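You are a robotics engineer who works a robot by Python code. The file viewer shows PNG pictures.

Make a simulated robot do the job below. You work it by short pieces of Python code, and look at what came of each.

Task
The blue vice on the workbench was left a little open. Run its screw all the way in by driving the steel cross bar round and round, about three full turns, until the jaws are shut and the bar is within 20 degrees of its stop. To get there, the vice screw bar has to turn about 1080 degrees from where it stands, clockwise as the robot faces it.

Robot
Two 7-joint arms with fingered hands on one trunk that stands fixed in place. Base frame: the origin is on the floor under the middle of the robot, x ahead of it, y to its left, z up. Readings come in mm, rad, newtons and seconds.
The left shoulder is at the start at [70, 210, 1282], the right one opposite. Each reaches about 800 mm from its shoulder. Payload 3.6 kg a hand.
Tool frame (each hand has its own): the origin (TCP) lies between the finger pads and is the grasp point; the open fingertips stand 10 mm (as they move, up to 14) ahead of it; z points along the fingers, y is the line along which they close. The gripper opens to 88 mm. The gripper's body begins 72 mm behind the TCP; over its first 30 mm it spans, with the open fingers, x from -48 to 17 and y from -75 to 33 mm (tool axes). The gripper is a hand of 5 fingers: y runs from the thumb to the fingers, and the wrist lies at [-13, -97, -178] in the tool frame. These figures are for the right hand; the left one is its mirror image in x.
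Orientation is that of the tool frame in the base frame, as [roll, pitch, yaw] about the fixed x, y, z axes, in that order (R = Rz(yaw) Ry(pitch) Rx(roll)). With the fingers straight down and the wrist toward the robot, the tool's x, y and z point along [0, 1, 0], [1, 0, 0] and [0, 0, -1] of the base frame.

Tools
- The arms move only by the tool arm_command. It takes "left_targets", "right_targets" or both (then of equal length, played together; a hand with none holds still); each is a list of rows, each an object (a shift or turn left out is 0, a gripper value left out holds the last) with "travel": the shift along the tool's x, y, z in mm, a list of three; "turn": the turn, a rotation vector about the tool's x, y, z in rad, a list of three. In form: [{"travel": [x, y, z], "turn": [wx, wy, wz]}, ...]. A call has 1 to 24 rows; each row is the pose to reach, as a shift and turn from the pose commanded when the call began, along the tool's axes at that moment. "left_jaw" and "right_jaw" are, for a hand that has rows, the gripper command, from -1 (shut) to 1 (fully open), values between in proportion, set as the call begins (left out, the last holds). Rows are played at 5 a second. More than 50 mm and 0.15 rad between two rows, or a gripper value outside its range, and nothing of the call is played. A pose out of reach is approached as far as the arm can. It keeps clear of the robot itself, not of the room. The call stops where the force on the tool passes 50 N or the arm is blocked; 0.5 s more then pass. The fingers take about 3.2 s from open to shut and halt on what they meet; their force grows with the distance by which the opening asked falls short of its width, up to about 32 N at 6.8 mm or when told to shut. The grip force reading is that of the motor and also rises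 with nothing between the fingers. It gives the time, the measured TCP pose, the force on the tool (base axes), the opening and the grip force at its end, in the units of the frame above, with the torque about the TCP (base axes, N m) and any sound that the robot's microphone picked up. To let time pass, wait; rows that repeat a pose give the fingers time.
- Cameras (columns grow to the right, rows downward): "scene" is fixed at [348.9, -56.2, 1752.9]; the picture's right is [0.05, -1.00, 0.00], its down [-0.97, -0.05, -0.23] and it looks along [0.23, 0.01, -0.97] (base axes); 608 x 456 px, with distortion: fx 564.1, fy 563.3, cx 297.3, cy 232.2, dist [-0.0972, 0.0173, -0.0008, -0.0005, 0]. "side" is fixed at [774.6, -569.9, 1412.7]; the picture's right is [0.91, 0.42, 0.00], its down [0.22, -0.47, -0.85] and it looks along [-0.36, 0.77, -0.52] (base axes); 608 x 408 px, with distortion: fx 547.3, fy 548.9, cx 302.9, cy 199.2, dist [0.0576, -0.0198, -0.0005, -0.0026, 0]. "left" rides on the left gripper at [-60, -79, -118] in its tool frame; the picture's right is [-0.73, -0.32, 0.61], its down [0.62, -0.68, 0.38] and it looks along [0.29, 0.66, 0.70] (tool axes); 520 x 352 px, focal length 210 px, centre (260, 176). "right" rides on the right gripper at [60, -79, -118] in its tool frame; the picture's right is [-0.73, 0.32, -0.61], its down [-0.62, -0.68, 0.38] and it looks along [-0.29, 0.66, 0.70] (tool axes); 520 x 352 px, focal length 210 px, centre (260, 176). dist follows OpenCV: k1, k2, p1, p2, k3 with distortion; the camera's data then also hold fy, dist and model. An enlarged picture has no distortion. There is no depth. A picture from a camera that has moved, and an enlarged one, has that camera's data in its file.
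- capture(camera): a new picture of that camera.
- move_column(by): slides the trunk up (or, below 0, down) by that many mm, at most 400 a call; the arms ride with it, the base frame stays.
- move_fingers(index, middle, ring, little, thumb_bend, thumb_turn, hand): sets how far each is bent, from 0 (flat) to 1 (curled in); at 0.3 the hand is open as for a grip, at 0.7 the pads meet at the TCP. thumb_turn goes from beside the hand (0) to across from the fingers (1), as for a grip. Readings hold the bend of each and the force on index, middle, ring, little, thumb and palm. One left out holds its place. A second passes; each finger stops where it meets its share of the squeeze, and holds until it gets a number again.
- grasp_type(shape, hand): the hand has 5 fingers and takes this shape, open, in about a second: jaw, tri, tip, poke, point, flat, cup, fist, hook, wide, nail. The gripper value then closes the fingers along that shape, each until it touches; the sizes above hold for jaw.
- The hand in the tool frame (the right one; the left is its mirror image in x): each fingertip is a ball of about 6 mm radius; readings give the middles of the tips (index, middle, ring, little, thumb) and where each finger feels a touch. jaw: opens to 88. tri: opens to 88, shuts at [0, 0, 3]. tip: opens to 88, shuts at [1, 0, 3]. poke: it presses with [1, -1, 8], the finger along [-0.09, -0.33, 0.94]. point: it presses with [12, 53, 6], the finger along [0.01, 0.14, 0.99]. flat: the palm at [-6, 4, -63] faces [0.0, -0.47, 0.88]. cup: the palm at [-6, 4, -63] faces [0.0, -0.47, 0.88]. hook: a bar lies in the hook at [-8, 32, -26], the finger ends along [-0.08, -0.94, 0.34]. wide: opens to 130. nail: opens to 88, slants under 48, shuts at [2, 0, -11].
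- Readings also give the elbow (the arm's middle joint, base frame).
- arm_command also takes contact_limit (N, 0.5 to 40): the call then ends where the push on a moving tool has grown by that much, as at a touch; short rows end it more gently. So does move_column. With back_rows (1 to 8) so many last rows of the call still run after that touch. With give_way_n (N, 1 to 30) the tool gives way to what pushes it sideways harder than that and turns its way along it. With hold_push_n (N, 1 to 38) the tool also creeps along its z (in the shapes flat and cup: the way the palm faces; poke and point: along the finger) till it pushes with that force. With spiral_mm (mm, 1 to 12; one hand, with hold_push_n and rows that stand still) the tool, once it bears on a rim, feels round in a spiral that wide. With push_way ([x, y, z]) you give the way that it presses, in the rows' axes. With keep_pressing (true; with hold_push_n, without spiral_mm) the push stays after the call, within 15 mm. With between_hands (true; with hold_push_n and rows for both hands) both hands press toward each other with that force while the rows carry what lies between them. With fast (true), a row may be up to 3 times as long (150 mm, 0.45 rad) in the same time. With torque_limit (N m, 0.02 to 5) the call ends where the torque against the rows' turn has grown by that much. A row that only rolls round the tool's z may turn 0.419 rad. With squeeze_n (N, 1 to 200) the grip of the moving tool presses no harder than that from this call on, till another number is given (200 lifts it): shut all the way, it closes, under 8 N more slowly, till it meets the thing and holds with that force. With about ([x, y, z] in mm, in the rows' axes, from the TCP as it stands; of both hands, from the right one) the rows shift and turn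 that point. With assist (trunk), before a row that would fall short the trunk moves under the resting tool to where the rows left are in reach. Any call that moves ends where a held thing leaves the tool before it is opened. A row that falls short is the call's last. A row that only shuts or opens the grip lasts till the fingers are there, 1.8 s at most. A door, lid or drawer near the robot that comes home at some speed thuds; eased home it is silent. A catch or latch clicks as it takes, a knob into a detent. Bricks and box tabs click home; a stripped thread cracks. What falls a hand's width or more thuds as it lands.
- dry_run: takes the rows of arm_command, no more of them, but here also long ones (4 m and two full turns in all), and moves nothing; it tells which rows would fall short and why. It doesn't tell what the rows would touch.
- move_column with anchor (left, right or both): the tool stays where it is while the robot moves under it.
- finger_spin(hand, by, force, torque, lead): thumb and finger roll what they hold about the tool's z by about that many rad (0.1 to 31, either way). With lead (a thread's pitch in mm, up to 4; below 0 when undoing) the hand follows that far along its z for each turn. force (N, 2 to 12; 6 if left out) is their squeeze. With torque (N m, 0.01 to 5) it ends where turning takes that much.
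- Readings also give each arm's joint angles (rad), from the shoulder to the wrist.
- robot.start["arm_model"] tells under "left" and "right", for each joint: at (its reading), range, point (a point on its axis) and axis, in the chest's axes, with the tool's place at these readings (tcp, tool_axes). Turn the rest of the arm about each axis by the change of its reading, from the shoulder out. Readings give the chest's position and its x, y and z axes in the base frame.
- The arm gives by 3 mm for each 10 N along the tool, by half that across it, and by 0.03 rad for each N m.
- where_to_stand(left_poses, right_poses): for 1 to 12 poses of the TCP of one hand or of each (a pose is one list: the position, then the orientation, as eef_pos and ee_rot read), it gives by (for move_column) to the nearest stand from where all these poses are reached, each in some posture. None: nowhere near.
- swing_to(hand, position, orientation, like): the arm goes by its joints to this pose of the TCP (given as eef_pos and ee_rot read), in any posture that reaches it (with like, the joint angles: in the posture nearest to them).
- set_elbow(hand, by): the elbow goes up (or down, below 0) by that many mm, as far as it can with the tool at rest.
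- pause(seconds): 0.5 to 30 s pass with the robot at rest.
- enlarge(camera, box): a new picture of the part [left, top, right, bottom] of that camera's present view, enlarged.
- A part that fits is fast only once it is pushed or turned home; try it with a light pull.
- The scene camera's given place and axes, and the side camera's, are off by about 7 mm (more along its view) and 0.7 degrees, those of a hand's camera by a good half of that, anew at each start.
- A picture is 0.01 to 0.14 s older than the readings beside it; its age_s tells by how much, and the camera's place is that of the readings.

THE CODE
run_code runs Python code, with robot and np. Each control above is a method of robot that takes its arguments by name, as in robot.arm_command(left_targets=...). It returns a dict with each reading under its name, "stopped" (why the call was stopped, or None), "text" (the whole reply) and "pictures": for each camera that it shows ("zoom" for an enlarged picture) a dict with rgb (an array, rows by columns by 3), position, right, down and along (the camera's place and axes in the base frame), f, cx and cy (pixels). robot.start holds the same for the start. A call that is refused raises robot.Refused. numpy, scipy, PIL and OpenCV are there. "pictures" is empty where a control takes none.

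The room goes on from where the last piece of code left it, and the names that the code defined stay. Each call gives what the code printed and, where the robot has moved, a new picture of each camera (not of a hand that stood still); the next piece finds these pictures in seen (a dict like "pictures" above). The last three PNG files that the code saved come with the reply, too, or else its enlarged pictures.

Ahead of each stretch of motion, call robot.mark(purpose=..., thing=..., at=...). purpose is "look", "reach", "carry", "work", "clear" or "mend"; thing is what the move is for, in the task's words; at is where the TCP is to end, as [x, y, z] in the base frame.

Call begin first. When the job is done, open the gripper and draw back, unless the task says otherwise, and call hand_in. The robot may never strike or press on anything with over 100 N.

Request:
begin()

```text
The code runs in /workdir/runs/start0.
time: 0.0
left_eef_pos: [607.4, 210.5, 951.1]
left_ee_rot: [-3.139, -0.003, 1.572]
left_force: [-0.1, 0.5, -0.7]
left_wrist_torque: [0.04, 0.01, -0.03]
left_opening: 87.4
left_grip_force: 0.0
left_shape: jaw
left_bend: [0.3, 0.3, 0.3, 0.3, 0.3, 0.97]
left_finger forces: [0.0, 0.1, 0.1, 0.0, 0.1, 0.0]
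left_fingertips: [[-5.0, 49.5, 2.3], [9.0, 49.8, 2.6], [22.5, 49.4, -0.1], [36.4, 48.4, -16.3], [-0.3, -50.5, 1.2]]
left_joint angles: [0.473, -0.038, 0.079, 1.576, -0.024, -1.4, -0.08]
left_elbow: [234.8, 198.4, 1022.2]
right_eef_pos: [511.1, -233.3, 1137.9]
right_ee_rot: [-3.138, 0.0, 1.571]
right_force: [0.2, -0.4, -0.3]
right_wrist_torque: [-0.03, -0.01, 0.01]
right_opening: 87.4
right_grip_force: 0.1
right_shape: jaw
right_bend: [0.3, 0.3, 0.3, 0.3, 0.3, 0.97]
right_finger forces: [0.1, 0.0, 0.0, 0.0, 0.0, 0.0]
right_fingertips: [[5.9, 49.8, 2.0], [-9.4, 49.4, 3.6], [-23.1, 50.1, -0.2], [-36.8, 47.6, -15.1], [-0.1, -50.0, 0.6]]
right_joint angles: [1.45, 1.107, -1.312, 2.114, -2.082, 1.374, -2.128]
right_elbow: [231.0, -470.6, 1270.5]
trunk travel left (down, up): [-818.0, 122.0]
chest position: [4.0, -1.9, 1282.7]
chest axes: [[1.0, -0.0004, -0.0028], [0.0004, 1.0, 0.0008], [0.0028, -0.0008, 1.0]]
at 0 s; pictures: scene, right, left, side
```

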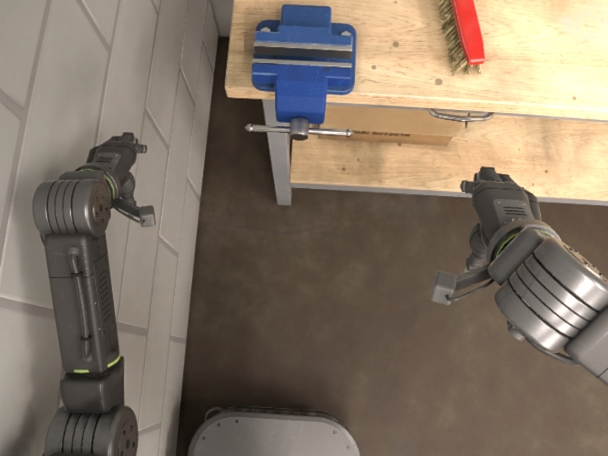

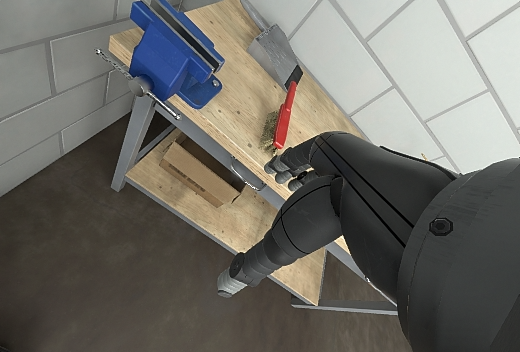

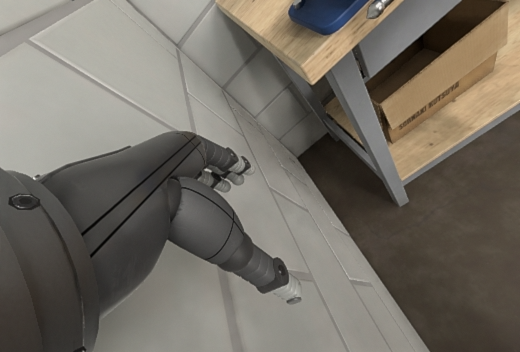

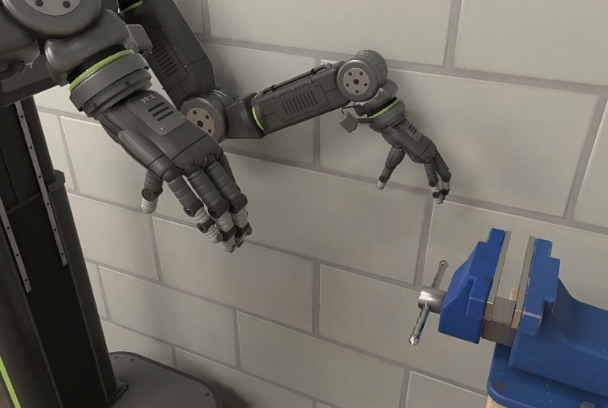

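```python
import json
print({k:(v if k not in ('pictures','text') else '...') for k,v in robot.start.items()})
from PIL import Image
def save(p,name,s=1):
    im=Image.fromarray(np.asarray(p['rgb']).astype('uint8'))
    if s!=1: im=im.resize((int(im.width*s),int(im.height*s)),Image.LANCZOS)
    im.save(name)
Z={}
for cam,box in [('scene',[225,0,385,160]),('side',[390,215,590,375]),('right',[80,0,240,140])]:
    r=robot.enlarge(camera=cam,box=box)
    p=r['pictures']['zoom'];Z[cam]=p
    print(cam,{k:v for k,v in p.items() if k!='rgb'},p['rgb'].shape)
    save(p,f'z_{cam}.png')
```

```text
{'stopped': None, 'text': '...', 'time': 0.0, 'left_eef_pos': [607.4, 210.5, 951.1], 'left_ee_rot': [-3.139, -0.003, 1.572], 'left_force': [-0.1, 0.5, -0.7], 'left_wrist_torque': [0.04, 0.01, -0.03], 'left_opening': 87.4, 'left_grip_force': 0.0, 'left_shape': 'jaw', 'left_bend': [0.3, 0.3, 0.3, 0.3, 0.3, 0.97], 'left_finger forces': [0.0, 0.1, 0.1, 0.0, 0.1, 0.0], 'left_fingertips': [[-5.0, 49.5, 2.3], [9.0, 49.8, 2.6], [22.5, 49.4, -0.1], [36.4, 48.4, -16.3], [-0.3, -50.5, 1.2]], 'left_joint angles': [0.473, -0.038, 0.079, 1.576, -0.024, -1.4, -0.08], 'left_elbow': [234.8, 198.4, 1022.2], 'right_eef_pos': [511.1, -233.3, 1137.9], 'right_ee_rot': [-3.138, 0.0, 1.571], 'right_force': [0.2, -0.4, -0.3], 'right_wrist_torque': [-0.03, -0.01, 0.01], 'right_opening': 87.4, 'right_grip_force': 0.1, 'right_shape': 'jaw', 'right_bend': [0.3, 0.3, 0.3, 0.3, 0.3, 0.97], 'right_finger forces': [0.1, 0.0, 0.0, 0.0, 0.0, 0.0], 'right_fingertips': [[5.9, 49.8, 2.0], [-9.4, 49.4, 3.6], [-23.1, 50.1, -0.2], [-36.8, 47.6, -15.1], [-0.1, -50.0, 0.6]], 'right_joint angles': [1.45, 1.107, -1.312, 2.114, -2.082, 1.374, -2.128], 'right_elbow': [231.0, -470.6, 1270.5], 'trunk travel left (down, up)': [-818.0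, 122.0], 'chest position': [4.0, -1.9, 1282.7], 'chest axes': [[1.0, -0.0004, -0.0028], [0.0004, 1.0, 0.0008], [0.0028, -0.0008, 1.0]], 'pictures': '...', 'arm_model': {'left': {'at': [0.47316, -0.03822, 0.07906, 1.57621, -0.02391, -1.39993, -0.08063], 'range': [[-1.15192, 2.96706], [-0.40143, 2.56563], [-2.56563, 2.56563], [0.03491, 2.51327], [-2.86234, 2.86234], [-1.41372, 1.41372], [-3.00197, 3.00197]], 'point': [[66.4, 143.4, 0.2], [66.4, 211.3, 0.2], [108.6, 207.7, -81.6], [232.7, 201.7, -259.1], [328.7, 208.0, -242.1], [503.9, 223.7, -151.3], [537.2, 223.7, -195.1]], 'axis': [[0.0, -1.0, 0.0008], [0.8889, 0.0004, 0.4582], [-0.4578, 0.0389, 0.8882], [0.0528, -0.9961, 0.0708], [-0.885, -0.0795, -0.4588], [0.0638, -0.9967, 0.0496], [-0.605, 0.0009, 0.7962]], 'slides': [False, False, False, False, False, False, False], 'tcp': [601.5, 210.9, -328.7], 'tool_axes': [[0.0003, 1.0, -0.0009], [1.0, -0.0003, 0.004], [0.004, -0.0009, -1.0]]}, 'right': {'at': [1.45072, 1.10706, -1.31231, 2.11377, -2.08235, 1.37288, -2.12668], 'range': [[-1.15192, 2.96706], [-0.40143, 2.56563], [-2.56563, 2.56563], [0.03491, 2.51327], [-2.86234, 2.86234], [-1.41372, 1.41372], [-3.00197, 3.00197]], 'point': [[66.4, -141.3, 0.4], [66.4, -209.3, 0.5], [107.3, -291.6, -4.3], [228.6, -471.1, -10.9], [302.5, -409.3, 4.7], [407.7, -244.4, 35.9], [441.0, -244.4, -7.9]], 'axis': [[0.0, -1.0, 0.0008], [-0.117, -0.0008, -0.9931], [0.4442, -0.8944, -0.0516], [-0.1139, -0.1135, 0.987], [0.5313, 0.8325, 0.1571], [-0.6763, 0.5284, -0.5133], [0.6048, 0.0005, -0.7964]], 'slides': [False, False, False, False, False, False, False], 'tcp': [505.3, -231.7, -141.6], 'tool_axes': [[0.0003, 1.0, 0.0009], [1.0, -0.0004, 0.0037], [0.0037, 0.0008, -1.0]]}}}
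scene {'position': array([ 348.9,  -56.2, 1752.9]), 'right': array([ 0.0538, -0.9986,  0.    ]), 'down': array([-0.9709, -0.0523, -0.2339]), 'along': array([ 0.2335,  0.0126, -0.9723]), 'f': 1559.2, 'cx': 282.0, 'cy': 654.3, 'age_s': 0.113} (454, 608, 3)
side {'position': array([ 774.6, -569.9, 1412.7]), 'right': array([0.907 , 0.4212, 0.    ]), 'down': array([ 0.219 , -0.4715, -0.8542]), 'along': array([-0.3598,  0.7748, -0.5199]), 'f': 1412.6, 'cx': -174.8, 'cy': -40.4, 'age_s': 0.111} (410, 608, 3)
right {'position': array([ 432. , -174.1, 1256.9]), 'right': array([ 0.3234, -0.7286,  0.6038]), 'down': array([-0.6832, -0.6213, -0.3837]), 'along': array([ 0.6547, -0.2884, -0.6987]), 'f': 528.4, 'cx': 511.4, 'cy': 442.5, 'age_s': 0.122} (352, 520, 3)
at 0 s; pictures: z_scene.png, z_side.png, z_right.png
```

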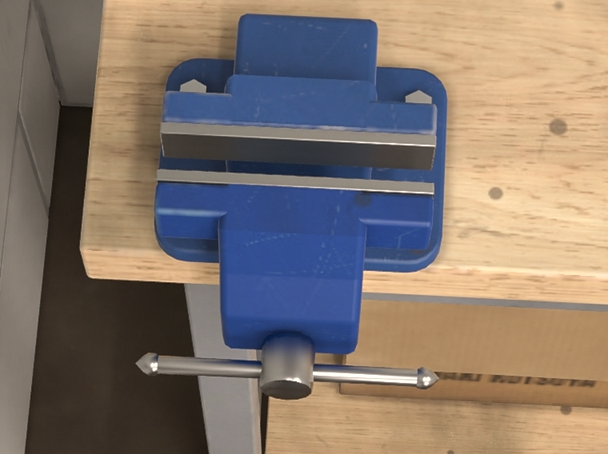

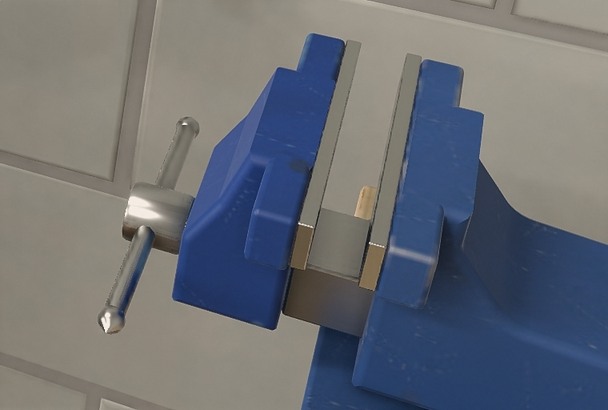

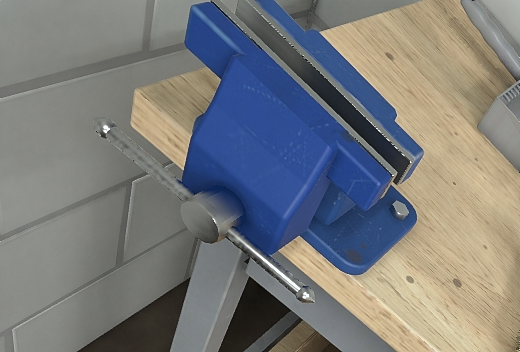

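```python
def ray(p,u,v):
    d=np.array(p['along'])+np.array(p['right'])*(u-p['cx'])/p['f']+np.array(p['down'])*(v-p['cy'])/p.get('fy',p['f'])
    return np.array(p['position'],float),d/np.linalg.norm(d)
def tri(obs):
    A=np.zeros((3,3));b=np.zeros(3);rs=[]
    for p,u,v in obs:
        o,d=ray(p,u,v);M=np.eye(3)-np.outer(d,d);A+=M;b+=M@o;rs.append((o,M))
    x=np.linalg.solve(A,b)
    return x,[round(float(np.linalg.norm(M@(x-o))),1) for o,M in rs]
def proj(p,X):
    d=np.array(X)-np.array(p['position']);z=d@p['along']
    return np.array([p['cx']+p['f']*(d@p['right'])/z,p['cy']+p.get('fy',p['f'])*(d@p['down'])/z])
np.set_printoptions(precision=3,suppress=True)
pts={'Lknob':[(149,364),(187,127),(104,130)],'Rknob':[(426,379),(111,319),(305,294)],'hubfront':[(286,387),(131,211),(199,221)],
'mjR':[(434,189),(307,225),(394,175)],'fjR':[(436,141),(378,245),(412,157)]}
P={}
for k,v in pts.items():
    P[k],e=tri([(Z[c],*uv) for c,uv in zip(['scene','side','right'],v)]);print(k,P[k],e)
    for pair in [(0,1),(0,2),(1,2)]:
        print('   ',pair,tri([(Z[['scene','side','right'][i]],*v[i]) for i in pair]))
for k,v in {'mjL':[(157,175),(353,41)],'fjL':[(161,128),(413,55)]}.items():
    P[k],e=tri([(Z[c],*uv) for c,uv in zip(['scene','side'],v)]);print(k,P[k],e)
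r=robot.enlarge(camera='left',box=[280,0,440,110]);Z['left']=r['pictures']['zoom'];save(Z['left'],'z_left.png')
print(proj(Z['left'],P['Lknob']))
```

```text
Lknob [699.284  36.767 953.367] [2.2, 2.9, 4.2]
    (0, 1) (array([700.01 ,  35.987, 957.388]), [0.2, 0.2])
    (0, 2) (array([703.521,  38.449, 944.849]), [2.0, 2.0])
    (1, 2) (array([698.466,  37.851, 952.209]), [3.4, 3.4])
Rknob [ 698.601 -113.311  955.521] [3.4, 2.2, 3.5]
    (0, 1) (array([ 699.501, -115.675,  959.253]), [1.2, 1.2])
    (0, 2) (array([ 698.532, -113.922,  953.939]), [3.3, 3.3])
    (1, 2) (array([ 698.709, -110.017,  952.639]), [1.6, 1.6])
hubfront [689.331 -38.173 954.371] [2.7, 1.2, 3.1]
    (0, 1) (array([690.276, -39.993, 957.44 ]), [0.0, 0.0])
    (0, 2) (array([690.639, -38.042, 951.36 ]), [2.8, 2.8])
    (1, 2) (array([688.825, -35.609, 952.035]), [1.4, 1.4])
mjR [ 768.786 -108.115 1030.721] [4.2, 2.7, 4.8]
    (0, 1) (array([ 769.103, -110.967, 1036.108]), [0.4, 0.4])
    (0, 2) (array([ 773.597, -108.594, 1024.092]), [3.8, 3.8])
    (1, 2) (array([ 768.396, -104.653, 1028.124]), [2.6, 2.6])
fjR [ 795.902 -107.758 1032.008] [4.4, 1.3, 4.3]
    (0, 1) (array([ 795.907, -111.231, 1036.452]), [0.1, 0.1])
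    (0, 2) (array([ 798.227, -108.011, 1028.965]), [4.2, 4.2])
    (1, 2) (array([ 796.002, -103.872, 1029.23 ]), [1.0, 1.0])
mjL [ 769.232   30.393 1035.316] [0.2, 0.2]
fjL [ 795.993   30.239 1035.394] [0.3, 0.3]
[341.774 -50.186]
at 0 s; pictures: z_left.png
```

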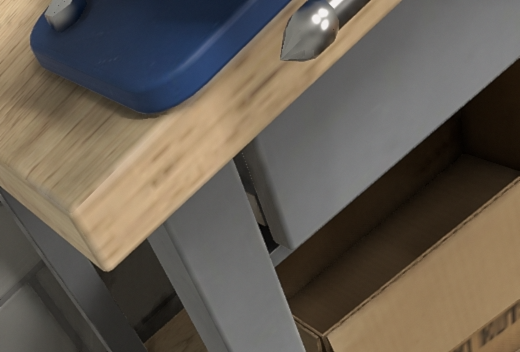

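```python
print({k:v for k,v in Z['left'].items() if k!='rgb'})
ob={'scene':(149,364),'side':(187,127),'right':(104,130),'left':(312,28)}
import itertools
for n in (2,3,4):
  for cs in itertools.combinations(ob,n):
    print(cs,tri([(Z[c],*ob[c]) for c in cs]))
for c in robot.start['pictures']:
    print(c,{k:v for k,v in robot.start['pictures'][c].items() if k!='rgb'})
```

```text
{'position': array([ 526.5,  150.7, 1066.7]), 'right': array([-0.325, -0.726, -0.606]), 'down': array([-0.681,  0.624, -0.383]), 'along': array([ 0.656,  0.289, -0.697]), 'f': 672.5, 'cx': -60.0, 'cy': 563.2, 'age_s': 0.104}
('scene', 'side') (array([700.01 ,  35.987, 957.388]), [0.2, 0.2])
('scene', 'right') (array([703.521,  38.449, 944.849]), [2.0, 2.0])
('scene', 'left') (array([710.922,  39.294, 934.021]), [1.0, 1.0])
('side', 'right') (array([698.466,  37.851, 952.209]), [3.4, 3.4])
('side', 'left') (array([697.449,  49.68 , 945.948]), [1.4, 1.4])
('right', 'left') (array([706.424,  43.271, 938.53 ]), [0.4, 0.4])
('scene', 'side', 'right') (array([699.284,  36.767, 953.367]), [2.2, 2.9, 4.2])
('scene', 'side', 'left') (array([701.171,  43.107, 946.724]), [6.8, 4.9, 5.7])
('scene', 'right', 'left') (array([707.634,  41.295, 937.904]), [3.2, 2.4, 1.2])
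('side', 'right', 'left') (array([700.416,  44.816, 945.074]), [4.9, 5.4, 3.2])
('scene', 'side', 'right', 'left') (array([701.723,  42.045, 945.761]), [5.7, 6.4, 2.8, 5.7])
scene {'position': array([ 348.9,  -56.2, 1752.9]), 'right': array([ 0.054, -0.999,  0.   ]), 'down': array([-0.971, -0.052, -0.234]), 'along': array([ 0.234,  0.013, -0.972]), 'f': 564.1, 'cx': 297.3, 'cy': 232.2, 'fy': 563.3, 'dist': array([-0.097,  0.017, -0.001, -0.001,  0.   ]), 'model': 'radial', 'age_s': 0.113}
right {'position': array([ 432. , -174.1, 1256.9]), 'right': array([ 0.323, -0.729,  0.604]), 'down': array([-0.683, -0.621, -0.384]), 'along': array([ 0.655, -0.288, -0.699]), 'f': 210.2, 'cx': 260.0, 'cy': 176.0, 'age_s': 0.122}
left {'position': array([ 526.5,  150.7, 1066.7]), 'right': array([-0.325, -0.726, -0.606]), 'down': array([-0.681,  0.624, -0.383]), 'along': array([ 0.656,  0.289, -0.697]), 'f': 210.2, 'cx': 260.0, 'cy': 176.0, 'age_s': 0.104}
side {'position': array([ 774.6, -569.9, 1412.7]), 'right': array([0.907, 0.421, 0.   ]), 'down': array([ 0.219, -0.471, -0.854]), 'along': array([-0.36 ,  0.775, -0.52 ]), 'f': 547.3, 'cx': 302.9, 'cy': 199.2, 'fy': 548.9, 'dist': array([ 0.058, -0.02 , -0.001, -0.003,  0.   ]), 'model': 'radial', 'age_s': 0.111}
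at 0 s; pictures: none, as the robot has not moved
```

```python
from scipy.spatial.transform import Rotation as Rot
def pose(r,h): return np.array(r[h+'_eef_pos'],float),Rot.from_euler('xyz',r[h+'_ee_rot']).as_matrix()
def tips(r,h):
    p,R=pose(r,h);return np.array(r[h+'_fingertips'])@R.T+p
import cv2
def zoom(cam,box,name=None,marks=None):
    p=robot.enlarge(camera=cam,box=box)['pictures']['zoom']
    if name:
        im=np.ascontiguousarray(np.asarray(p['rgb']).astype('uint8')).copy()
        for X in (marks if marks is not None else []):
            u=proj(p,X);cv2.circle(im,(int(round(u[0])),int(round(u[1]))),2,(255,0,0),-1)
        Image.fromarray(im).save(name)
    return p
S=robot.start
Z['sideL']=zoom('side',[340,90,500,210],'a.png',tips(S,'left'))
Z['sideR']=zoom('side',[90,110,290,260],'b.png',tips(S,'right'))
Z['sceneL']=zoom('scene',[80,115,180,190],'c.png',tips(S,'left'))
for k,h in [('sideL','left'),('sideR','right'),('sceneL','left')]:
    print(k,Z[k]['f'],[proj(Z[k],X).round(1) for X in tips(S,h)])
```

```text
sideL 1878.1 [array([370.5, 383.1]), array([377.7, 369.7]), array([384. , 351.5]), array([392.8, 308.8]), array([170.3, 331.3])]
sideR 1500.6 [array([457.2, 330.6]), array([432.2, 359.4]), array([410.7, 373.6]), array([375.9, 355.8]), array([195.9, 265.9])]
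sceneL 3316.6 [array([353.2, 220.5]), array([299.7, 217.2]), array([244.4, 212. ]), array([169.6, 188.6]), array([285.5, 590.8])]
at 0 s; pictures: a.png, b.png, c.png
```

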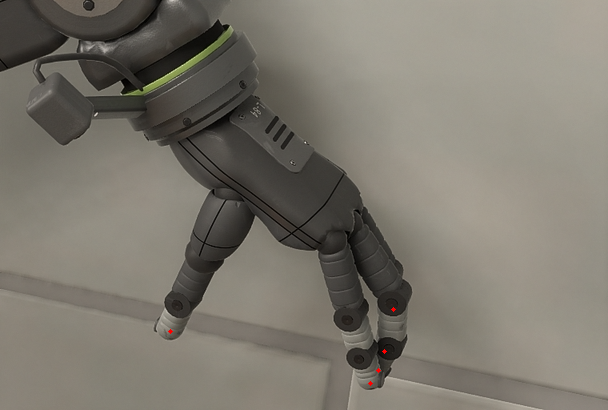

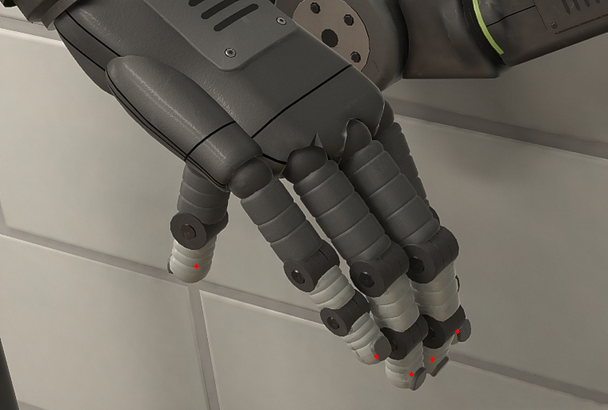

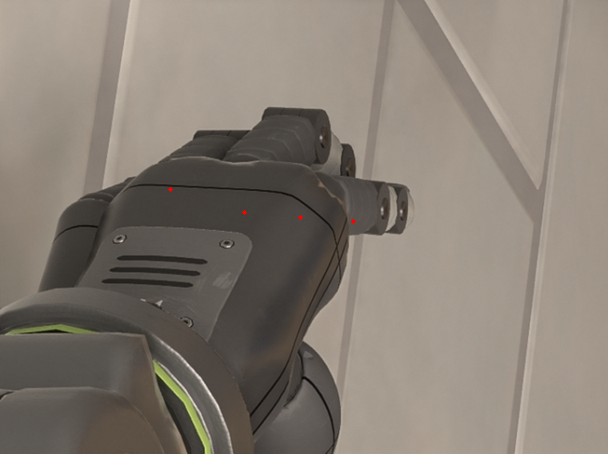

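```python
Z['rightT']=zoom('right',[170,140,400,310],'a.png',tips(S,'right'))
Z['leftT']=zoom('left',[140,140,380,310],'b.png',tips(S,'left'))
Z['sceneR']=zoom('scene',[440,150,540,225],'c.png',tips(S,'right'))
for k,h in [('rightT','right'),('leftT','left'),('sceneR','right')]:
    print(k,Z[k]['f'],[proj(Z[k],X).round(1) for X in tips(S,h)])
```

```text
rightT 435.2 [array([225.5,  54.6]), array([248.1,  79. ]), array([276.2,  93.8]), array([322.3, 105.3]), array([137.3, 303. ])]
leftT 435.2 [array([234.9,  52.2]), array([212.1,  72.8]), array([186.6,  90.3]), array([136.6,  98.4]), array([325.2, 298.8])]
sceneR 3294.6 [array([ 88.9, 225.9]), array([164.5, 234.4]), array([240.4, 228.4]), array([337.4, 220. ]), array([129.7, 727.5])]
at 0 s; pictures: a.png, b.png, c.png
```

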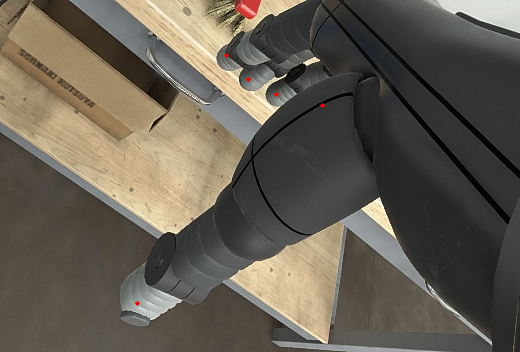

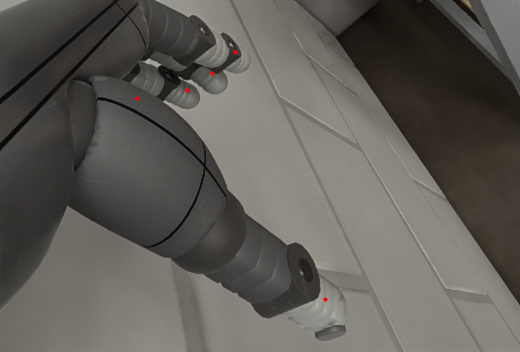

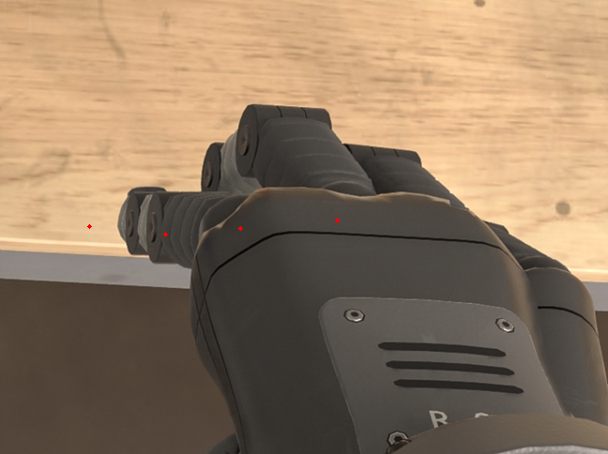

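```python
from scipy.optimize import least_squares
tl,tr=tips(S,'left'),tips(S,'right')
known=[('side','sideL',tl[0],(369,378),3),('side','sideL',tl[4],(169,329),3),('side','sideR',tr[4],(187,265),4),('side','sideR',tr[3],(366,348),4),('side','sideR',tr[2],(402,372),4),
('scene','sceneL',tl[0],(391,207),6),('scene','sceneR',tr[0],(148,216),7),
('right','rightT',tr[0],(229,57),2.5),('right','rightT',tr[1],(252,79),2.5),('right','rightT',tr[2],(279,94),2.5),('right','rightT',tr[4],(139,302),5),
('left','leftT',tl[0],(237,59),2.5),('left','leftT',tl[1],(213,80),2.5),('left','leftT',tl[2],(187,96),2.5),('left','leftT',tl[4],(325,312),5)]
free={'Lknob':{'scene':(149,364),'side':(187,128),'right':(104,130),'left':(312,28)},
'Rknob':{'scene':(426,379),'side':(111,319),'right':(305,294)},
'hubfront':{'scene':(286,387),'right':(199,221)},
'mjR':{'scene':(434,189),'side':(307,225)},'fjR':{'scene':(436,141),'side':(378,245)},
'mjL':{'scene':(157,175),'side':(353,41)},'fjL':{'scene':(161,128),'side':(413,55)},
'bt':{'scene':(81,250),'right':(133,91),'left':(72,211)},'bb':{'scene':(88,277),'right':(130,124),'left':(106,271)},
'boltR':{'scene':(418,99),'right':(401,208)}}
cams=['scene','side','right','left']
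def corr(p,c):
    q=dict(p);B=np.array([p['right'],p['down'],p['along']]).T
    q['position']=np.array(p['position'])+B@c[:3];B2=B@Rot.from_rotvec(c[3:]).as_matrix()
    q['right'],q['down'],q['along']=B2.T;return q
def res(x):
    C={c:x[6*i:6*i+6] for i,c in enumerate(cams)};o=[]
    for c in cams:
        s=1 if c in('scene','side') else .55
        o+=list(C[c]/(s*np.array([4,4,7,.007,.007,.007])))
    for c,z,X,uv,s in known:o+=list((proj(corr(Z[z],C[c]),X)-uv)/s)
    for i,(k,v) in enumerate(free.items()):
        X=x[24+3*i:27+3*i]
        for c,uv in v.items():o+=list((proj(corr(Z[c],C[c]),X)-uv)/1.5)
    return np.array(o)
x0=np.concatenate([np.zeros(24)]+[tri([(Z[c],*uv) for c,uv in v.items()])[0] for v in free.values()])
sol=least_squares(res,x0,x_scale='jac');x=sol.x
cov=np.linalg.inv(sol.jac.T@sol.jac);sd=np.sqrt(np.diag(cov))
C={c:x[6*i:6*i+6] for i,c in enumerate(cams)}
print(sol.cost,C)
for i,k in enumerate(free):P[k]=x[24+3*i:27+3*i];print(k,P[k],sd[24+3*i:27+3*i])
print('mid',(P['Lknob']+P['Rknob'])/2)
Z['sideV']=zoom('side',[395,250,510,355],'a.png')
Z['sceneV']=zoom('scene',[240,80,360,160],'b.png')
Z['rightV']=zoom('right',[90,40,200,125],'c.png')
```

```text
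11.235471713762301 {'scene': array([-3.824,  0.629,  6.309, -0.002, -0.007, -0.003]), 'side': array([ 2.77 ,  2.212,  2.766,  0.001, -0.001,  0.005]), 'right': array([-0.636, -0.334, -4.514,  0.003, -0.006,  0.   ]), 'left': array([-0.344, -2.553,  0.153,  0.002, -0.001, -0.001])}
Lknob [700.197  46.635 945.694] [0.901 0.977 1.097]
Rknob [ 699.518 -105.567  948.142] [0.973 0.911 1.305]
hubfront [690.138 -29.137 947.742] [1.882 1.092 2.937]
mjR [ 770.107 -100.728 1025.305] [1.171 1.084 1.387]
fjR [ 797.277 -100.876 1025.272] [1.264 1.127 1.459]
mjL [ 770.121   41.435 1025.109] [1.133 1.236 1.428]
fjL [ 797.254   41.467 1024.851] [1.216 1.274 1.492]
bt [792.064  99.228 897.625] [1.678 0.977 1.593]
bb [793.006 100.164 862.512] [1.792 1.006 1.867]
boltR [890.077 -96.293 919.904] [3.632 1.233 4.085]
mid [699.857 -29.466 946.918]
at 0 s; pictures: a.png, b.png, c.png
```

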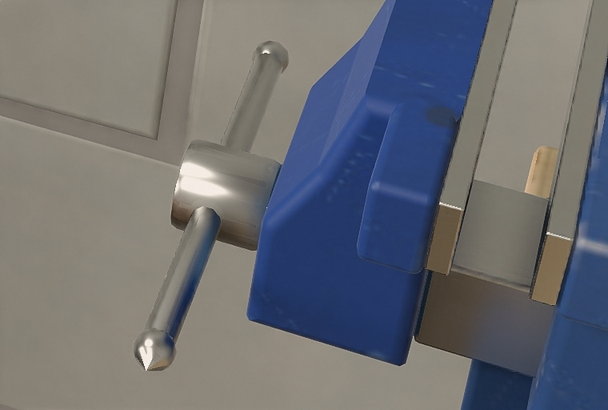

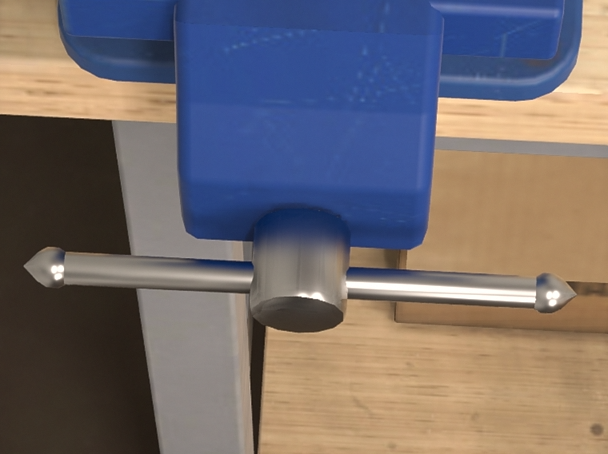

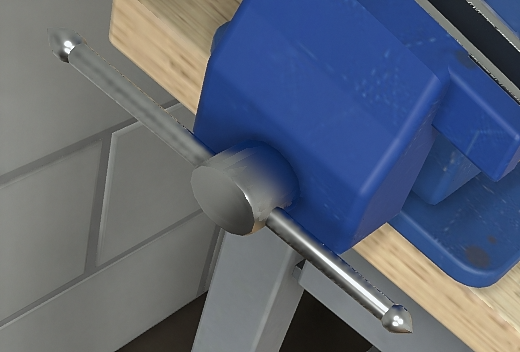

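```python
def hit(p,cam,uv,ax,val):
    o,d=ray(corr(p,C[cam]),*uv);return o+d*(val-o[ax])/d[ax]
for n,uv,y in [('face bottom',(247,316),-65),('face top',(262,235),-65),('mj in',(462,207),-100.8),('mj out',(440,203),-100.8),('fj in',(547,235),-100.8),('fj out',(571,239),-100.8),('hub back',(258,250),-42),('hub front',(172,215),-42)]:
    print(n,hit(Z['sideV'],'side',uv,1,y))
# finger joints of the left index, in the tool frame
pL,RL=pose(S,'left')
for n,uv,y in [('mcp',(333,243),212),('pip',(346,320),202),('dip',(360,358),200),('tip',(369,378),205.5)]:
    print(n,RL.T@(hit(Z['sideL'],'side',uv,1,y)-pL))
AM=S['arm_model']['right']
chest=np.array(S['chest position']);CA=np.array(S['chest axes']).T
def fk(q,full=False):
    R=np.eye(3);t=np.zeros(3);pp=[]
    for i in range(7):
        a=np.array(AM['axis'][i]);p=np.array(AM['point'][i]);pp.append(chest+CA@(R@p+t))
        Ri=Rot.from_rotvec(a/np.linalg.norm(a)*(q[i]-AM['at'][i])).as_matrix()
        t=t+R@(p-Ri@p);R=R@Ri
    X=chest+CA@(R@np.array(AM['tcp'])+t);RR=CA@R@np.array(AM['tool_axes']).T
    return (X,RR,pp) if full else (X,RR)
print(fk(AM['at']))
```

```text
face bottom [719.367 -65.    932.829]
face top [719.779 -65.    965.996]
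mj in [ 772.583 -100.8   1025.953]
mj out [ 767.101 -100.8   1025.299]
fj in [ 794.094 -100.8   1024.412]
fj out [ 799.833 -100.8   1025.233]
hub back [716.735 -42.    939.282]
hub front [688.954 -42.    943.368]
mcp [  1.651  23.773 -59.984]
pip [ -8.462  36.1   -27.397]
dip [-10.524  45.188 -10.285]
tip [-5.068 49.748  2.531]
(array([ 508.811, -233.689, 1139.5  ]), array([[ 0.001,  1.   ,  0.001],
       [ 1.   , -0.001,  0.002],
       [ 0.002,  0.001, -1.   ]]))
at 0 s; pictures: none, as the robot has not moved
```

```python
rng=np.array(AM['range'])
def ik(X,R,q,dz=0,it=60):
    q=np.array(q,float)
    for _ in range(it):
        x,r=fk(q);e=np.r_[(X-np.array([0,0,dz])-x)/300,Rot.from_matrix(R@r.T).as_rotvec()]
        if np.linalg.norm(e)<1e-4:break
        J=np.zeros((6,7))
        for i in range(7):
            d=q.copy();d[i]+=1e-5;x2,r2=fk(d);J[:,i]=np.r_[(x2-x)/300,Rot.from_matrix(r2@r.T).as_rotvec()]/1e-5
        q=np.clip(q+J.T@np.linalg.solve(J@J.T+1e-3*np.eye(6),e),rng[:,0],rng[:,1])
    return q,np.linalg.norm(e)
def orient(a,roll):
    # finger direction (0,sin a,cos a) in tool -> +x ; roll 0: tool y up, roll>0: tool y toward the left
    R0=np.array([[0,1,0],[0,0,1],[1,0,0]],float).T
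    return Rot.from_rotvec([-roll,0,0]).as_matrix()@R0@Rot.from_rotvec([a,0,0]).as_matrix()
p0,R0=pose(S,'right');AX=np.array([700,-29.5,947.])
for a,tipT in [(20,[12,52,0]),(55,[12,80,-25])]:
  for dz in (0,-150):
    for roll in (0,30,60,90,120):
        R=orient(np.radians(a),np.radians(roll));q=AM['at'];tipT=np.array(tipT)
        T=AX+[-30,-55,20]-R@tipT;rv=Rot.from_matrix(R@R0.T).as_rotvec();em=0
        for s in np.linspace(0,1,12):
            q,e=ik((p0+[0,0,dz])*(1-s)+T*s,Rot.from_rotvec(rv*s).as_matrix()@R0,q,dz,15);em=max(em,e)
        Q=[];e2=0
        for th in np.linspace(0,2*np.pi,13):
            q,e=ik(AX+[27,-58*np.cos(th),-58*np.sin(th)]-R@tipT,R,q,dz,15);Q.append(q);e2=max(e2,e)
        Q=np.array(Q)
        print(a,dz,roll,'turn',round(np.linalg.norm(rv),2),'err',round(em,3),round(e2,3),Q.min(0).round(2),Q.max(0).round(2))
print(orient(np.radians(20),0)@[0,np.sin(.349),np.cos(.349)],orient(np.radians(20),1.57))
```

```text
20 0 0 turn 1.23 err 0.704 4.765 [-1.15 -0.4  -2.57  0.03 -2.86 -1.41 -0.27] [ 1.2   0.08 -2.57  1.1  -2.86  1.41  3.  ]
20 0 30 turn 1.32 err 0.824 4.874 [-1.15 -0.4  -2.57  0.03 -2.86 -1.41 -0.84] [ 1.14 -0.1  -2.57  0.7  -2.86  1.31  3.  ]
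20 0 60 turn 1.57 err 0.822 1.085 [ 0.82 -0.27 -2.57  0.13 -2.86  1.02 -1.28] [ 1.57 -0.05 -2.57  1.26 -2.86  1.29 -1.11]
20 0 90 turn 1.91 err 0.728 0.869 [ 1.26 -0.22 -2.57  0.81 -2.86  1.03 -1.81] [ 1.69 -0.   -2.57  1.39 -2.86  1.15 -1.64]
20 0 120 turn 2.3 err 0.57 0.698 [ 1.37 -0.2  -2.57  0.93 -2.86  0.91 -2.47] [ 1.74  0.05 -2.57  1.42 -2.86  1.   -2.29]
20 -150 0 turn 1.23 err 0.658 0.538 [ 1.36 -0.26 -2.57  0.86 -2.86  1.39 -0.47] [ 1.77 -0.04 -2.57  1.38 -2.86  1.41 -0.28]
20 -150 30 turn 1.32 err 0.688 0.659 [ 1.52 -0.21 -2.57  1.11 -2.86  1.36 -0.86] [ 1.88 -0.   -2.57  1.52 -2.86  1.41 -0.7 ]
20 -150 60 turn 1.57 err 0.618 0.722 [ 1.68 -0.17 -2.57  1.31 -2.86  1.21 -1.32] [ 1.99  0.07 -2.57  1.62 -2.86  1.29 -1.18]
20 -150 90 turn 1.91 err 0.569 0.668 [ 1.78 -0.12 -2.57  1.41 -2.86  1.01 -1.92] [ 2.05  0.19 -2.57  1.67 -2.86  1.12 -1.77]
20 -150 120 turn 2.3 err 0.443 0.503 [ 1.82 -0.08 -2.57  1.4  -2.86  0.84 -2.65] [ 2.08  0.26 -2.57  1.66 -2.86  0.96 -2.47]
55 0 0 turn 0.61 err 0.291 0.336 [ 1.14 -0.21 -2.57  0.61 -2.86  0.81 -0.7 ] [ 1.57  0.07 -2.57  1.28 -2.86  0.99 -0.47]
55 0 30 turn 0.8 err 0.142 0.156 [ 1.15 -0.22 -2.57  0.62 -2.86  0.95 -1.32] [ 1.57  0.07 -2.51  1.28 -2.79  1.14 -1.1 ]
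55 0 60 turn 1.2 err 0.105 0.09 [ 1.1  -0.27 -2.57  0.51 -2.86  1.08 -1.86] [ 1.55  0.04 -2.48  1.25 -2.78  1.31 -1.65]
55 0 90 turn 1.66 err 0.304 0.132 [ 0.98 -0.38 -2.57  0.23 -2.86  1.12 -2.37] [ 1.53 -0.02 -2.51  1.19 -2.82  1.41 -2.14]
55 0 120 turn 2.15 err 0.494 4.818 [-1.15 -0.4  -2.57  0.03 -2.86 -1.41 -3.  ] [1.35 2.57 2.57 0.97 2.86 1.41 3.  ]
55 -150 0 turn 0.61 err 0.202 0.137 [ 1.67 -0.08 -2.57  1.31 -2.86  0.96 -0.81] [ 1.97  0.28 -2.47  1.61 -2.68  1.01 -0.63]
55 -150 30 turn 0.8 err 0.084 0.023 [ 1.63 -0.04 -2.48  1.29 -2.86  1.14 -1.49] [ 1.9   0.28 -2.34  1.6  -2.64  1.2  -1.3 ]
55 -150 60 turn 1.2 err 0.045 0.0 [ 1.65 -0.13 -2.57  1.24 -2.77  1.28 -1.93] [ 1.95  0.14 -2.41  1.58 -2.57  1.32 -1.74]
55 -150 90 turn 1.66 err 0.261 0.039 [ 1.64 -0.23 -2.57  1.17 -2.81  1.39 -2.35] [ 1.97  0.07 -2.5   1.54 -2.56  1.41 -2.22]
55 -150 120 turn 2.15 err 0.467 0.187 [ 1.59 -0.29 -2.57  1.1  -2.86  1.41 -2.79] [ 1.95  0.01 -2.57  1.5  -2.63  1.41 -2.66]
[ 1.  0. -0.] [[ 0.     0.342  0.94 ]
 [ 0.001  0.94  -0.342]
 [-1.     0.001 -0.   ]]
at 0 s; pictures: none, as the robot has not moved
```

```python
def ik2(X,R,qref,dz=0,q0=None,w=0.01):
    def f(q):
        x,r=fk(q);return np.r_[(X-np.array([0,0,dz])-x)/100,3*Rot.from_matrix(R@r.T).as_rotvec(),w*(q-qref)*np.array([.1,1,1,.1,.1,.1,.1])]
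    s=least_squares(f,np.array(qref if q0 is None else q0),bounds=(rng[:,0],rng[:,1]));return s.x,np.linalg.norm(s.fun[:6])
qref=np.array([.4,.3,-.6,1.2,-1.2,.7,1.])
for a,tipT in [(22,[12,52,0]),(35,[12,62,-6]),(55,[12,80,-25])]:
  for dz in (0,-150):
    for roll in (0,45,90):
        R=orient(np.radians(a),np.radians(roll));tipT=np.array(tipT)
        Q=[];e2=0;q=qref
        for th in np.linspace(0,2*np.pi,9):
            q,e=ik2(AX+[27,-58*np.cos(th),-58*np.sin(th)]-R@tipT,R,qref,dz,q);Q.append(q);e2=max(e2,e)
        Q=np.array(Q)
        print(a,dz,roll,'err',round(e2,3),Q.min(0).round(2),Q.max(0).round(2))
```

```text
22 0 0 err 0.494 [ 0.68 -0.3  -0.61  0.03  0.61  0.92 -0.49] [ 0.87 -0.11 -0.46  0.19  0.86  0.99 -0.26]
22 0 45 err 0.179 [ 0.52 -0.21 -0.67  0.19  0.46  0.42 -1.61] [ 0.74  0.16 -0.53  1.04  1.18  0.84 -0.84]
22 0 90 err 0.0 [ 0.52 -0.04 -0.71  0.7  -2.28 -0.4  -0.21] [ 0.62  0.25 -0.63  1.27 -0.9  -0.2   1.15]
22 -150 0 err 0.0 [ 0.54 -0.09 -0.73  0.9   1.27  0.56 -1.57] [ 0.65  0.18 -0.64  1.37  1.88  0.71 -0.94]
22 -150 45 err 0.0 [ 0.53  0.06 -0.72  1.17 -1.64 -0.49  0.42] [ 0.65  0.3  -0.59  1.51 -0.79 -0.32  1.24]
22 -150 90 err 0.211 [ 0.43 -0.4  -0.17  1.35 -2.86  0.27  0.94] [ 0.54 -0.01  0.1   1.61 -2.86  0.62  1.38]
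35 0 0 err 0.191 [ 0.51 -0.31 -0.7   0.19  0.79  0.54 -1.32] [ 0.77  0.1  -0.51  1.04  1.7   0.76 -0.41]
35 0 45 err 0.0 [ 0.5  -0.21 -0.72  0.32 -2.15 -0.71  0.84] [ 0.71  0.16 -0.66  1.18 -1.24 -0.49  1.85]
35 0 90 err 0.0 [ 0.5  -0.13 -0.74  0.67 -1.83 -0.62 -0.14] [ 0.62  0.17 -0.66  1.28 -1.04 -0.47  0.7 ]
35 -150 0 err 0.0 [ 0.52 -0.03 -0.75  1.14 -1.23 -0.78  1.12] [ 0.66  0.22 -0.64  1.52 -0.73 -0.57  1.61]
35 -150 45 err 0.0 [ 0.53  0.02 -0.75  1.26 -1.05 -0.79  0.23] [ 0.69  0.27 -0.62  1.58 -0.58 -0.57  0.65]
35 -150 90 err 0.0 [ 0.57  0.01 -0.76  1.32 -0.88 -0.86 -0.63] [ 0.74  0.27 -0.63  1.62 -0.47 -0.63 -0.3 ]
55 0 0 err 0.0 [ 0.5  -0.15 -0.74  0.64 -1.25 -0.73  1.07] [ 0.63  0.16 -0.66  1.27 -0.56 -0.47  1.77]
55 0 45 err 0.0 [ 0.52 -0.2  -0.75  0.6  -1.29 -0.94  0.47] [ 0.65  0.12 -0.68  1.26 -0.81 -0.73  1.03]
55 0 90 err 0.026 [ 0.54 -0.36 -0.76  0.19 -1.66 -1.01 -0.06] [ 0.8   0.05 -0.68  1.18 -1.17 -0.88  0.65]
55 -150 0 err 0.0 [ 0.56 -0.01 -0.76  1.31 -0.53 -1.09  0.77] [ 0.74  0.25 -0.63  1.61 -0.22 -0.82  1.  ]
55 -150 45 err 0.0 [ 0.59 -0.06 -0.79  1.27 -0.76 -1.24  0.14] [ 0.78  0.2  -0.66  1.59 -0.48 -1.01  0.38]
55 -150 90 err 0.0 [ 0.6  -0.13 -0.8   1.17 -1.08 -1.2  -0.47] [ 0.79  0.15 -0.69  1.54 -0.79 -1.02 -0.18]
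at 0 s; pictures: none, as the robot has not moved
```

```python
robot.mark(purpose='reach',thing='steel cross bar of the vice',at=[690,-130,985])
r=robot.grasp_type(shape='point',hand='right')
def show(r,h='right'):
    print('t',r['time'],'stopped',r['stopped'])
    for k in ['eef_pos','ee_rot','force','wrist_torque','bend','finger forces','fingertips','joint angles','elbow']:print(' ',k,r.get(h+'_'+k))
show(r)
Z['pS']=zoom('side',[90,110,290,260],'a.png',tips(r,'right'))
Z['pR']=zoom('right',[220,100,400,230],'b.png',tips(r,'right'))
```

```text
t 1.6 stopped None
  eef_pos [511.3, -233.1, 1138.1]
  ee_rot [-3.137, -0.002, 1.571]
  force [0.5, -0.3, 0.9]
  wrist_torque [0.0, 0.04, -0.02]
  bend [0.27, 0.96, 0.97, 0.94, 0.97, 0.61]
  finger forces [0.0, 0.0, 0.1, 0.0, 0.0, 0.0]
  fingertips [[12.5, 55.1, -0.7], [-8.4, -7.0, -43.0], [-20.7, -8.5, -49.7], [-31.9, -9.2, -49.0], [15.2, 28.2, -22.0]]
  joint angles [1.45, 1.107, -1.312, 2.112, -2.08, 1.374, -2.128]
  elbow [231.0, -470.6, 1270.5]
at 2 s; pictures: scene, right, side, a.png, b.png
```

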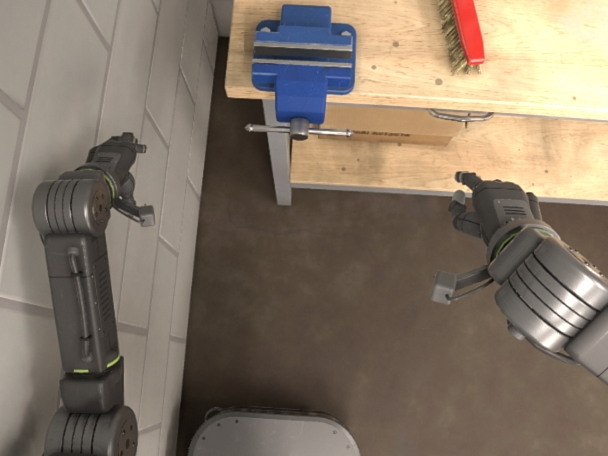

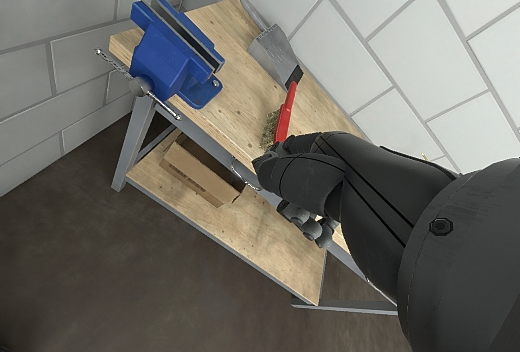

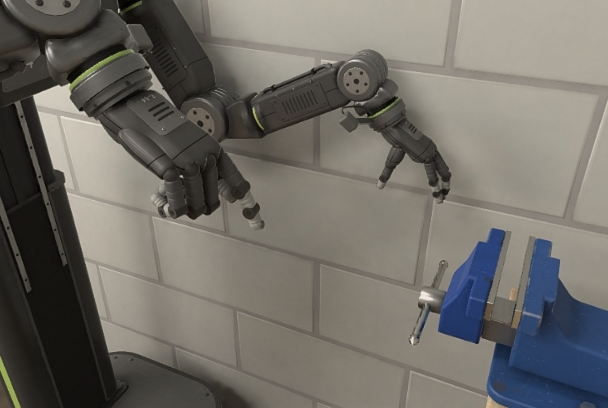

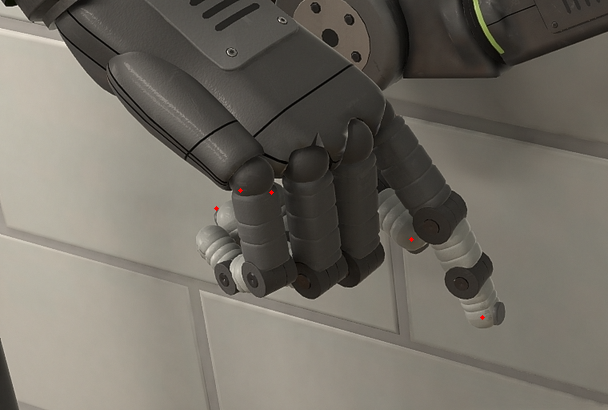

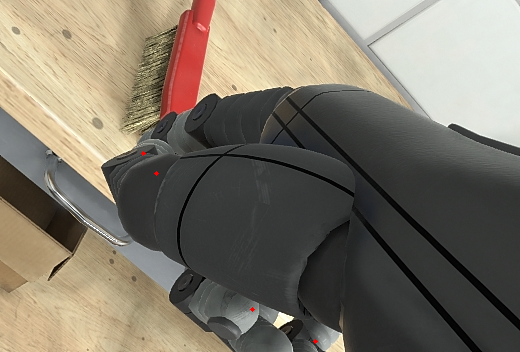

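```python
cur=r
tipT=np.array([12.5,55.0,-0.7]);A=np.radians(28)
q0=np.array(cur['right_joint angles'])
pre=AX+[-25,-52,24]
for dz in (0,-120):
  for roll in (45,70,90,110,135):
   for q3 in (-.7,-1.1):
    R=orient(A,np.radians(roll));qr=np.array([.6,.3,q3,1.2,-1.3,-.6,.3])
    qs,e=ik2(pre-R@tipT,R,qr,dz)
    Q=[];e2=0;q=qs
    for th in np.linspace(0,2*np.pi,9):
        q,e=ik2(AX+[28,-56*np.cos(th),-56*np.sin(th)]-R@tipT,R,qr,dz,q);Q.append(q);e2=max(e2,e)
    Q=np.array(Q)
    path=np.array([(lambda X,Rr:X+Rr@tipT+[0,0,dz])(*fk(q0+(qs-q0)*s)) for s in np.linspace(0,1,21)])
    print(dz,roll,q3,'err',round(e2,3),Q.min(0).round(2),Q.max(0).round(2),'len',np.linalg.norm(np.diff(path,axis=0),axis=1).sum().round(),path.max(0).round(),path.min(0).round())
def rows_for(p,R,poses):
    return [{'travel':(R.T@(X-p)).tolist(),'turn':Rot.from_matrix(R.T@RR).as_rotvec().tolist()} for X,RR in poses]
p0,R0=pose(cur,'right')
for roll in (0,45,90,135):
    R=orient(A,np.radians(roll));T=pre-R@tipT;rv=Rot.from_matrix(R@R0.T).as_rotvec()
    d=robot.dry_run(right_targets=rows_for(p0,R0,[(p0*(1-s)+T*s,Rot.from_rotvec(rv*s).as_matrix()@R0) for s in np.linspace(0,1,19)[1:]]))
    print(roll,d['text'])
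```

```text
0 45 -0.7 err 0.063 [ 0.55 -0.21 -0.83  0.19 -2.22 -0.79  1.16] [ 0.76  0.2  -0.74  1.11 -1.48 -0.49  2.07] len 385.0 [ 681.  -12. 1140.] [ 564. -222.  971.]
0 45 -1.1 err 0.063 [ 0.68 -0.19 -1.19  0.19 -1.84 -0.83  1.23] [ 0.79  0.32 -1.09  1.11 -1.23 -0.68  2.05] len 362.0 [ 678.  -18. 1140.] [ 564. -222.  971.]
0 70 -0.7 err 0.0 [ 0.54 -0.09 -0.81  0.56 -2.1  -0.59  0.47] [ 0.66  0.24 -0.73  1.21 -1.21 -0.42  1.41] len 416.0 [ 678.   -2. 1140.] [ 564. -222.  971.]
0 70 -1.1 err 0.0 [ 0.69 -0.03 -1.14  0.56 -1.7  -0.7   0.64] [ 0.75  0.36 -1.08  1.21 -1.06 -0.6   1.36] len 380.0 [ 677.  -15. 1140.] [ 564. -222.  971.]
0 90 -0.7 err 0.0 [ 0.54 -0.05 -0.81  0.72 -1.88 -0.51 -0.1 ] [ 0.63  0.24 -0.73  1.27 -0.98 -0.38  0.84] len 467.0 [ 679.   11. 1140.] [ 564. -222.  971.]
0 90 -1.1 err 0.0 [ 0.69  0.02 -1.14  0.72 -1.51 -0.68  0.14] [ 0.77  0.37 -1.08  1.27 -0.89 -0.57  0.8 ] len 415.0 [ 677.   -6. 1140.] [ 564. -222.  971.]
0 110 -0.7 err 0.0 [ 0.55 -0.05 -0.82  0.79 -1.63 -0.56 -0.6 ] [ 0.63  0.24 -0.74  1.31 -0.8  -0.4   0.24] len 526.0 [ 682.   24. 1165.] [ 564. -222.  971.]
0 110 -1.1 err 0.0 [ 0.7   0.03 -1.15  0.79 -1.32 -0.71 -0.33] [ 0.79  0.37 -1.08  1.31 -0.74 -0.58  0.26] len 461.0 [ 679.    5. 1140.] [ 564. -222.  971.]
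0 135 -0.7 err 0.0 [ 0.56 -0.09 -0.83  0.79 -1.39 -0.64 -1.13] [ 0.66  0.2  -0.75  1.32 -0.7  -0.45 -0.44] len 590.0 [ 687.   36. 1191.] [ 560. -222.  971.]
0 135 -1.1 err 0.0 [ 0.71 -0.01 -1.16  0.8  -1.13 -0.78 -0.86] [ 0.82  0.33 -1.1   1.32 -0.62 -0.61 -0.35] len 520.0 [ 684.   19. 1161.] [ 564. -222.  971.]
-120 45 -0.7 err 0.0 [ 0.55  0.06 -0.81  1.13 -1.43 -0.63  0.49] [ 0.67  0.31 -0.69  1.49 -0.8  -0.47  1.11] len 477.0 [ 675.   28. 1083.] [ 562. -222.  971.]
-120 45 -1.1 err 0.0 [ 0.72  0.18 -1.13  1.13 -1.2  -0.81  0.77] [ 0.85  0.46 -1.04  1.49 -0.75 -0.67  1.2 ] len 407.0 [ 675.    7. 1054.] [ 564. -222.  971.]
-120 70 -0.7 err 0.0 [ 0.56  0.09 -0.8   1.22 -1.16 -0.65 -0.12] [ 0.7   0.33 -0.69  1.54 -0.58 -0.44  0.42] len 534.0 [ 675.   32. 1113.] [ 546. -222.  971.]
-120 70 -1.1 err 0.0 [ 0.74  0.21 -1.12  1.22 -1.02 -0.8   0.21] [ 0.88  0.49 -1.04  1.54 -0.58 -0.63  0.6 ] len 445.0 [ 675.    9. 1078.] [ 557. -222.  971.]
-120 90 -0.7 err 0.0 [ 0.58  0.08 -0.81  1.27 -0.93 -0.7  -0.57] [ 0.73  0.34 -0.69  1.57 -0.43 -0.47 -0.14] len 588.0 [ 675.   36. 1140.] [ 536. -222.  971.]
-120 90 -1.1 err 0.0 [ 0.77  0.21 -1.13  1.27 -0.85 -0.83 -0.23] [ 0.92  0.49 -1.04  1.57 -0.45 -0.64  0.11] len 491.0 [ 675.   14. 1101.] [ 549. -222.  971.]
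-120 110 -0.7 err 0.0 [ 0.6   0.06 -0.83  1.29 -0.76 -0.78 -0.98] [ 0.76  0.32 -0.71  1.58 -0.34 -0.55 -0.64] len 640.0 [ 678.   42. 1164.] [ 530. -222.  971.]
-120 110 -1.1 err 0.0 [ 0.79  0.19 -1.13  1.29 -0.71 -0.88 -0.65] [ 0.96  0.48 -1.05  1.58 -0.35 -0.69 -0.36] len 543.0 [ 676.   21. 1125.] [ 542. -222.  971.]
-120 135 -0.7 err 0.0 [ 0.63  0.02 -0.85  1.27 -0.68 -0.88 -1.44] [ 0.8   0.28 -0.73  1.57 -0.31 -0.65 -1.16] len 692.0 [ 681.   48. 1186.] [ 526. -222.  971.]
-120 135 -1.1 err 0.0 [ 0.82  0.13 -1.15  1.27 -0.59 -0.97 -1.12] [ 1.    0.43 -1.07  1.57 -0.28 -0.77 -0.89] len 601.0 [ 680.   31. 1150.] [ 537. -222.  971.]
0 right hand would fall short: row 7, 8, 9, 10, 11, 12, 13, 14, 15, 16, 17, 18 (row 7: joint 5 at its end (1 is at the shoulder); short by 7.0 mm and 0.035 rad; another posture of the arm reaches the last pose; with assist the robot looks for a place from which the rows are in reach)
right fingertips at the last pose, as now bent (base frame): [[674.0, -82.0, 972.0], [609.0, -102.0, 938.0], [602.0, -115.0, 939.0], [601.0, -126.0, 938.0], [643.0, -79.0, 958.0]]
45 right hand would fall short: row 8, 9, 10, 11, 12, 13, 14, 15, 16, 17, 18 (row 8: joint 5 at its end (1 is at the shoulder); short by 12.0 mm and 0.052 rad; another posture of the arm reaches the last pose; with assist the robot looks for a place from which the rows are in reach)
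right fingertips at the last pose, as now bent (base frame): [[674.0, -81.0, 972.0], [609.0, -120.0, 962.0], [602.0, -128.0, 972.0], [601.0, -136.0, 979.0], [643.0, -89.0, 960.0]]
90 right hand would fall short: row 11, 12, 13, 14, 15, 16, 17, 18 (row 11: joint 3, 5 at its end (1 is at the shoulder); short by 13.0 mm and 0.105 rad; another posture of the arm reaches the last pose; with assist the robot looks for a place from which the rows are in reach)
right fingertips at the last pose, as now bent (base frame): [[674.0, -81.0, 972.0], [609.0, -115.0, 992.0], [601.0, -114.0, 1005.0], [601.0, -114.0, 1016.0], [643.0, -95.0, 969.0]]
135 right hand would fall short: row 14, 15, 16, 17, 18 (row 14: joint 3, 5 at its end (1 is at the shoulder); short by 10.0 mm and 0.122 rad; another posture of the arm reaches the last pose; with assist the robot looks for a place from which the rows are in reach)
right fingertips at the last pose, as now bent (base frame): [[675.0, -81.0, 972.0], [609.0, -91.0, 1010.0], [601.0, -80.0, 1018.0], [601.0, -73.0, 1027.0], [643.0, -93.0, 980.0]]
at 2 s; pictures: scene, side
```

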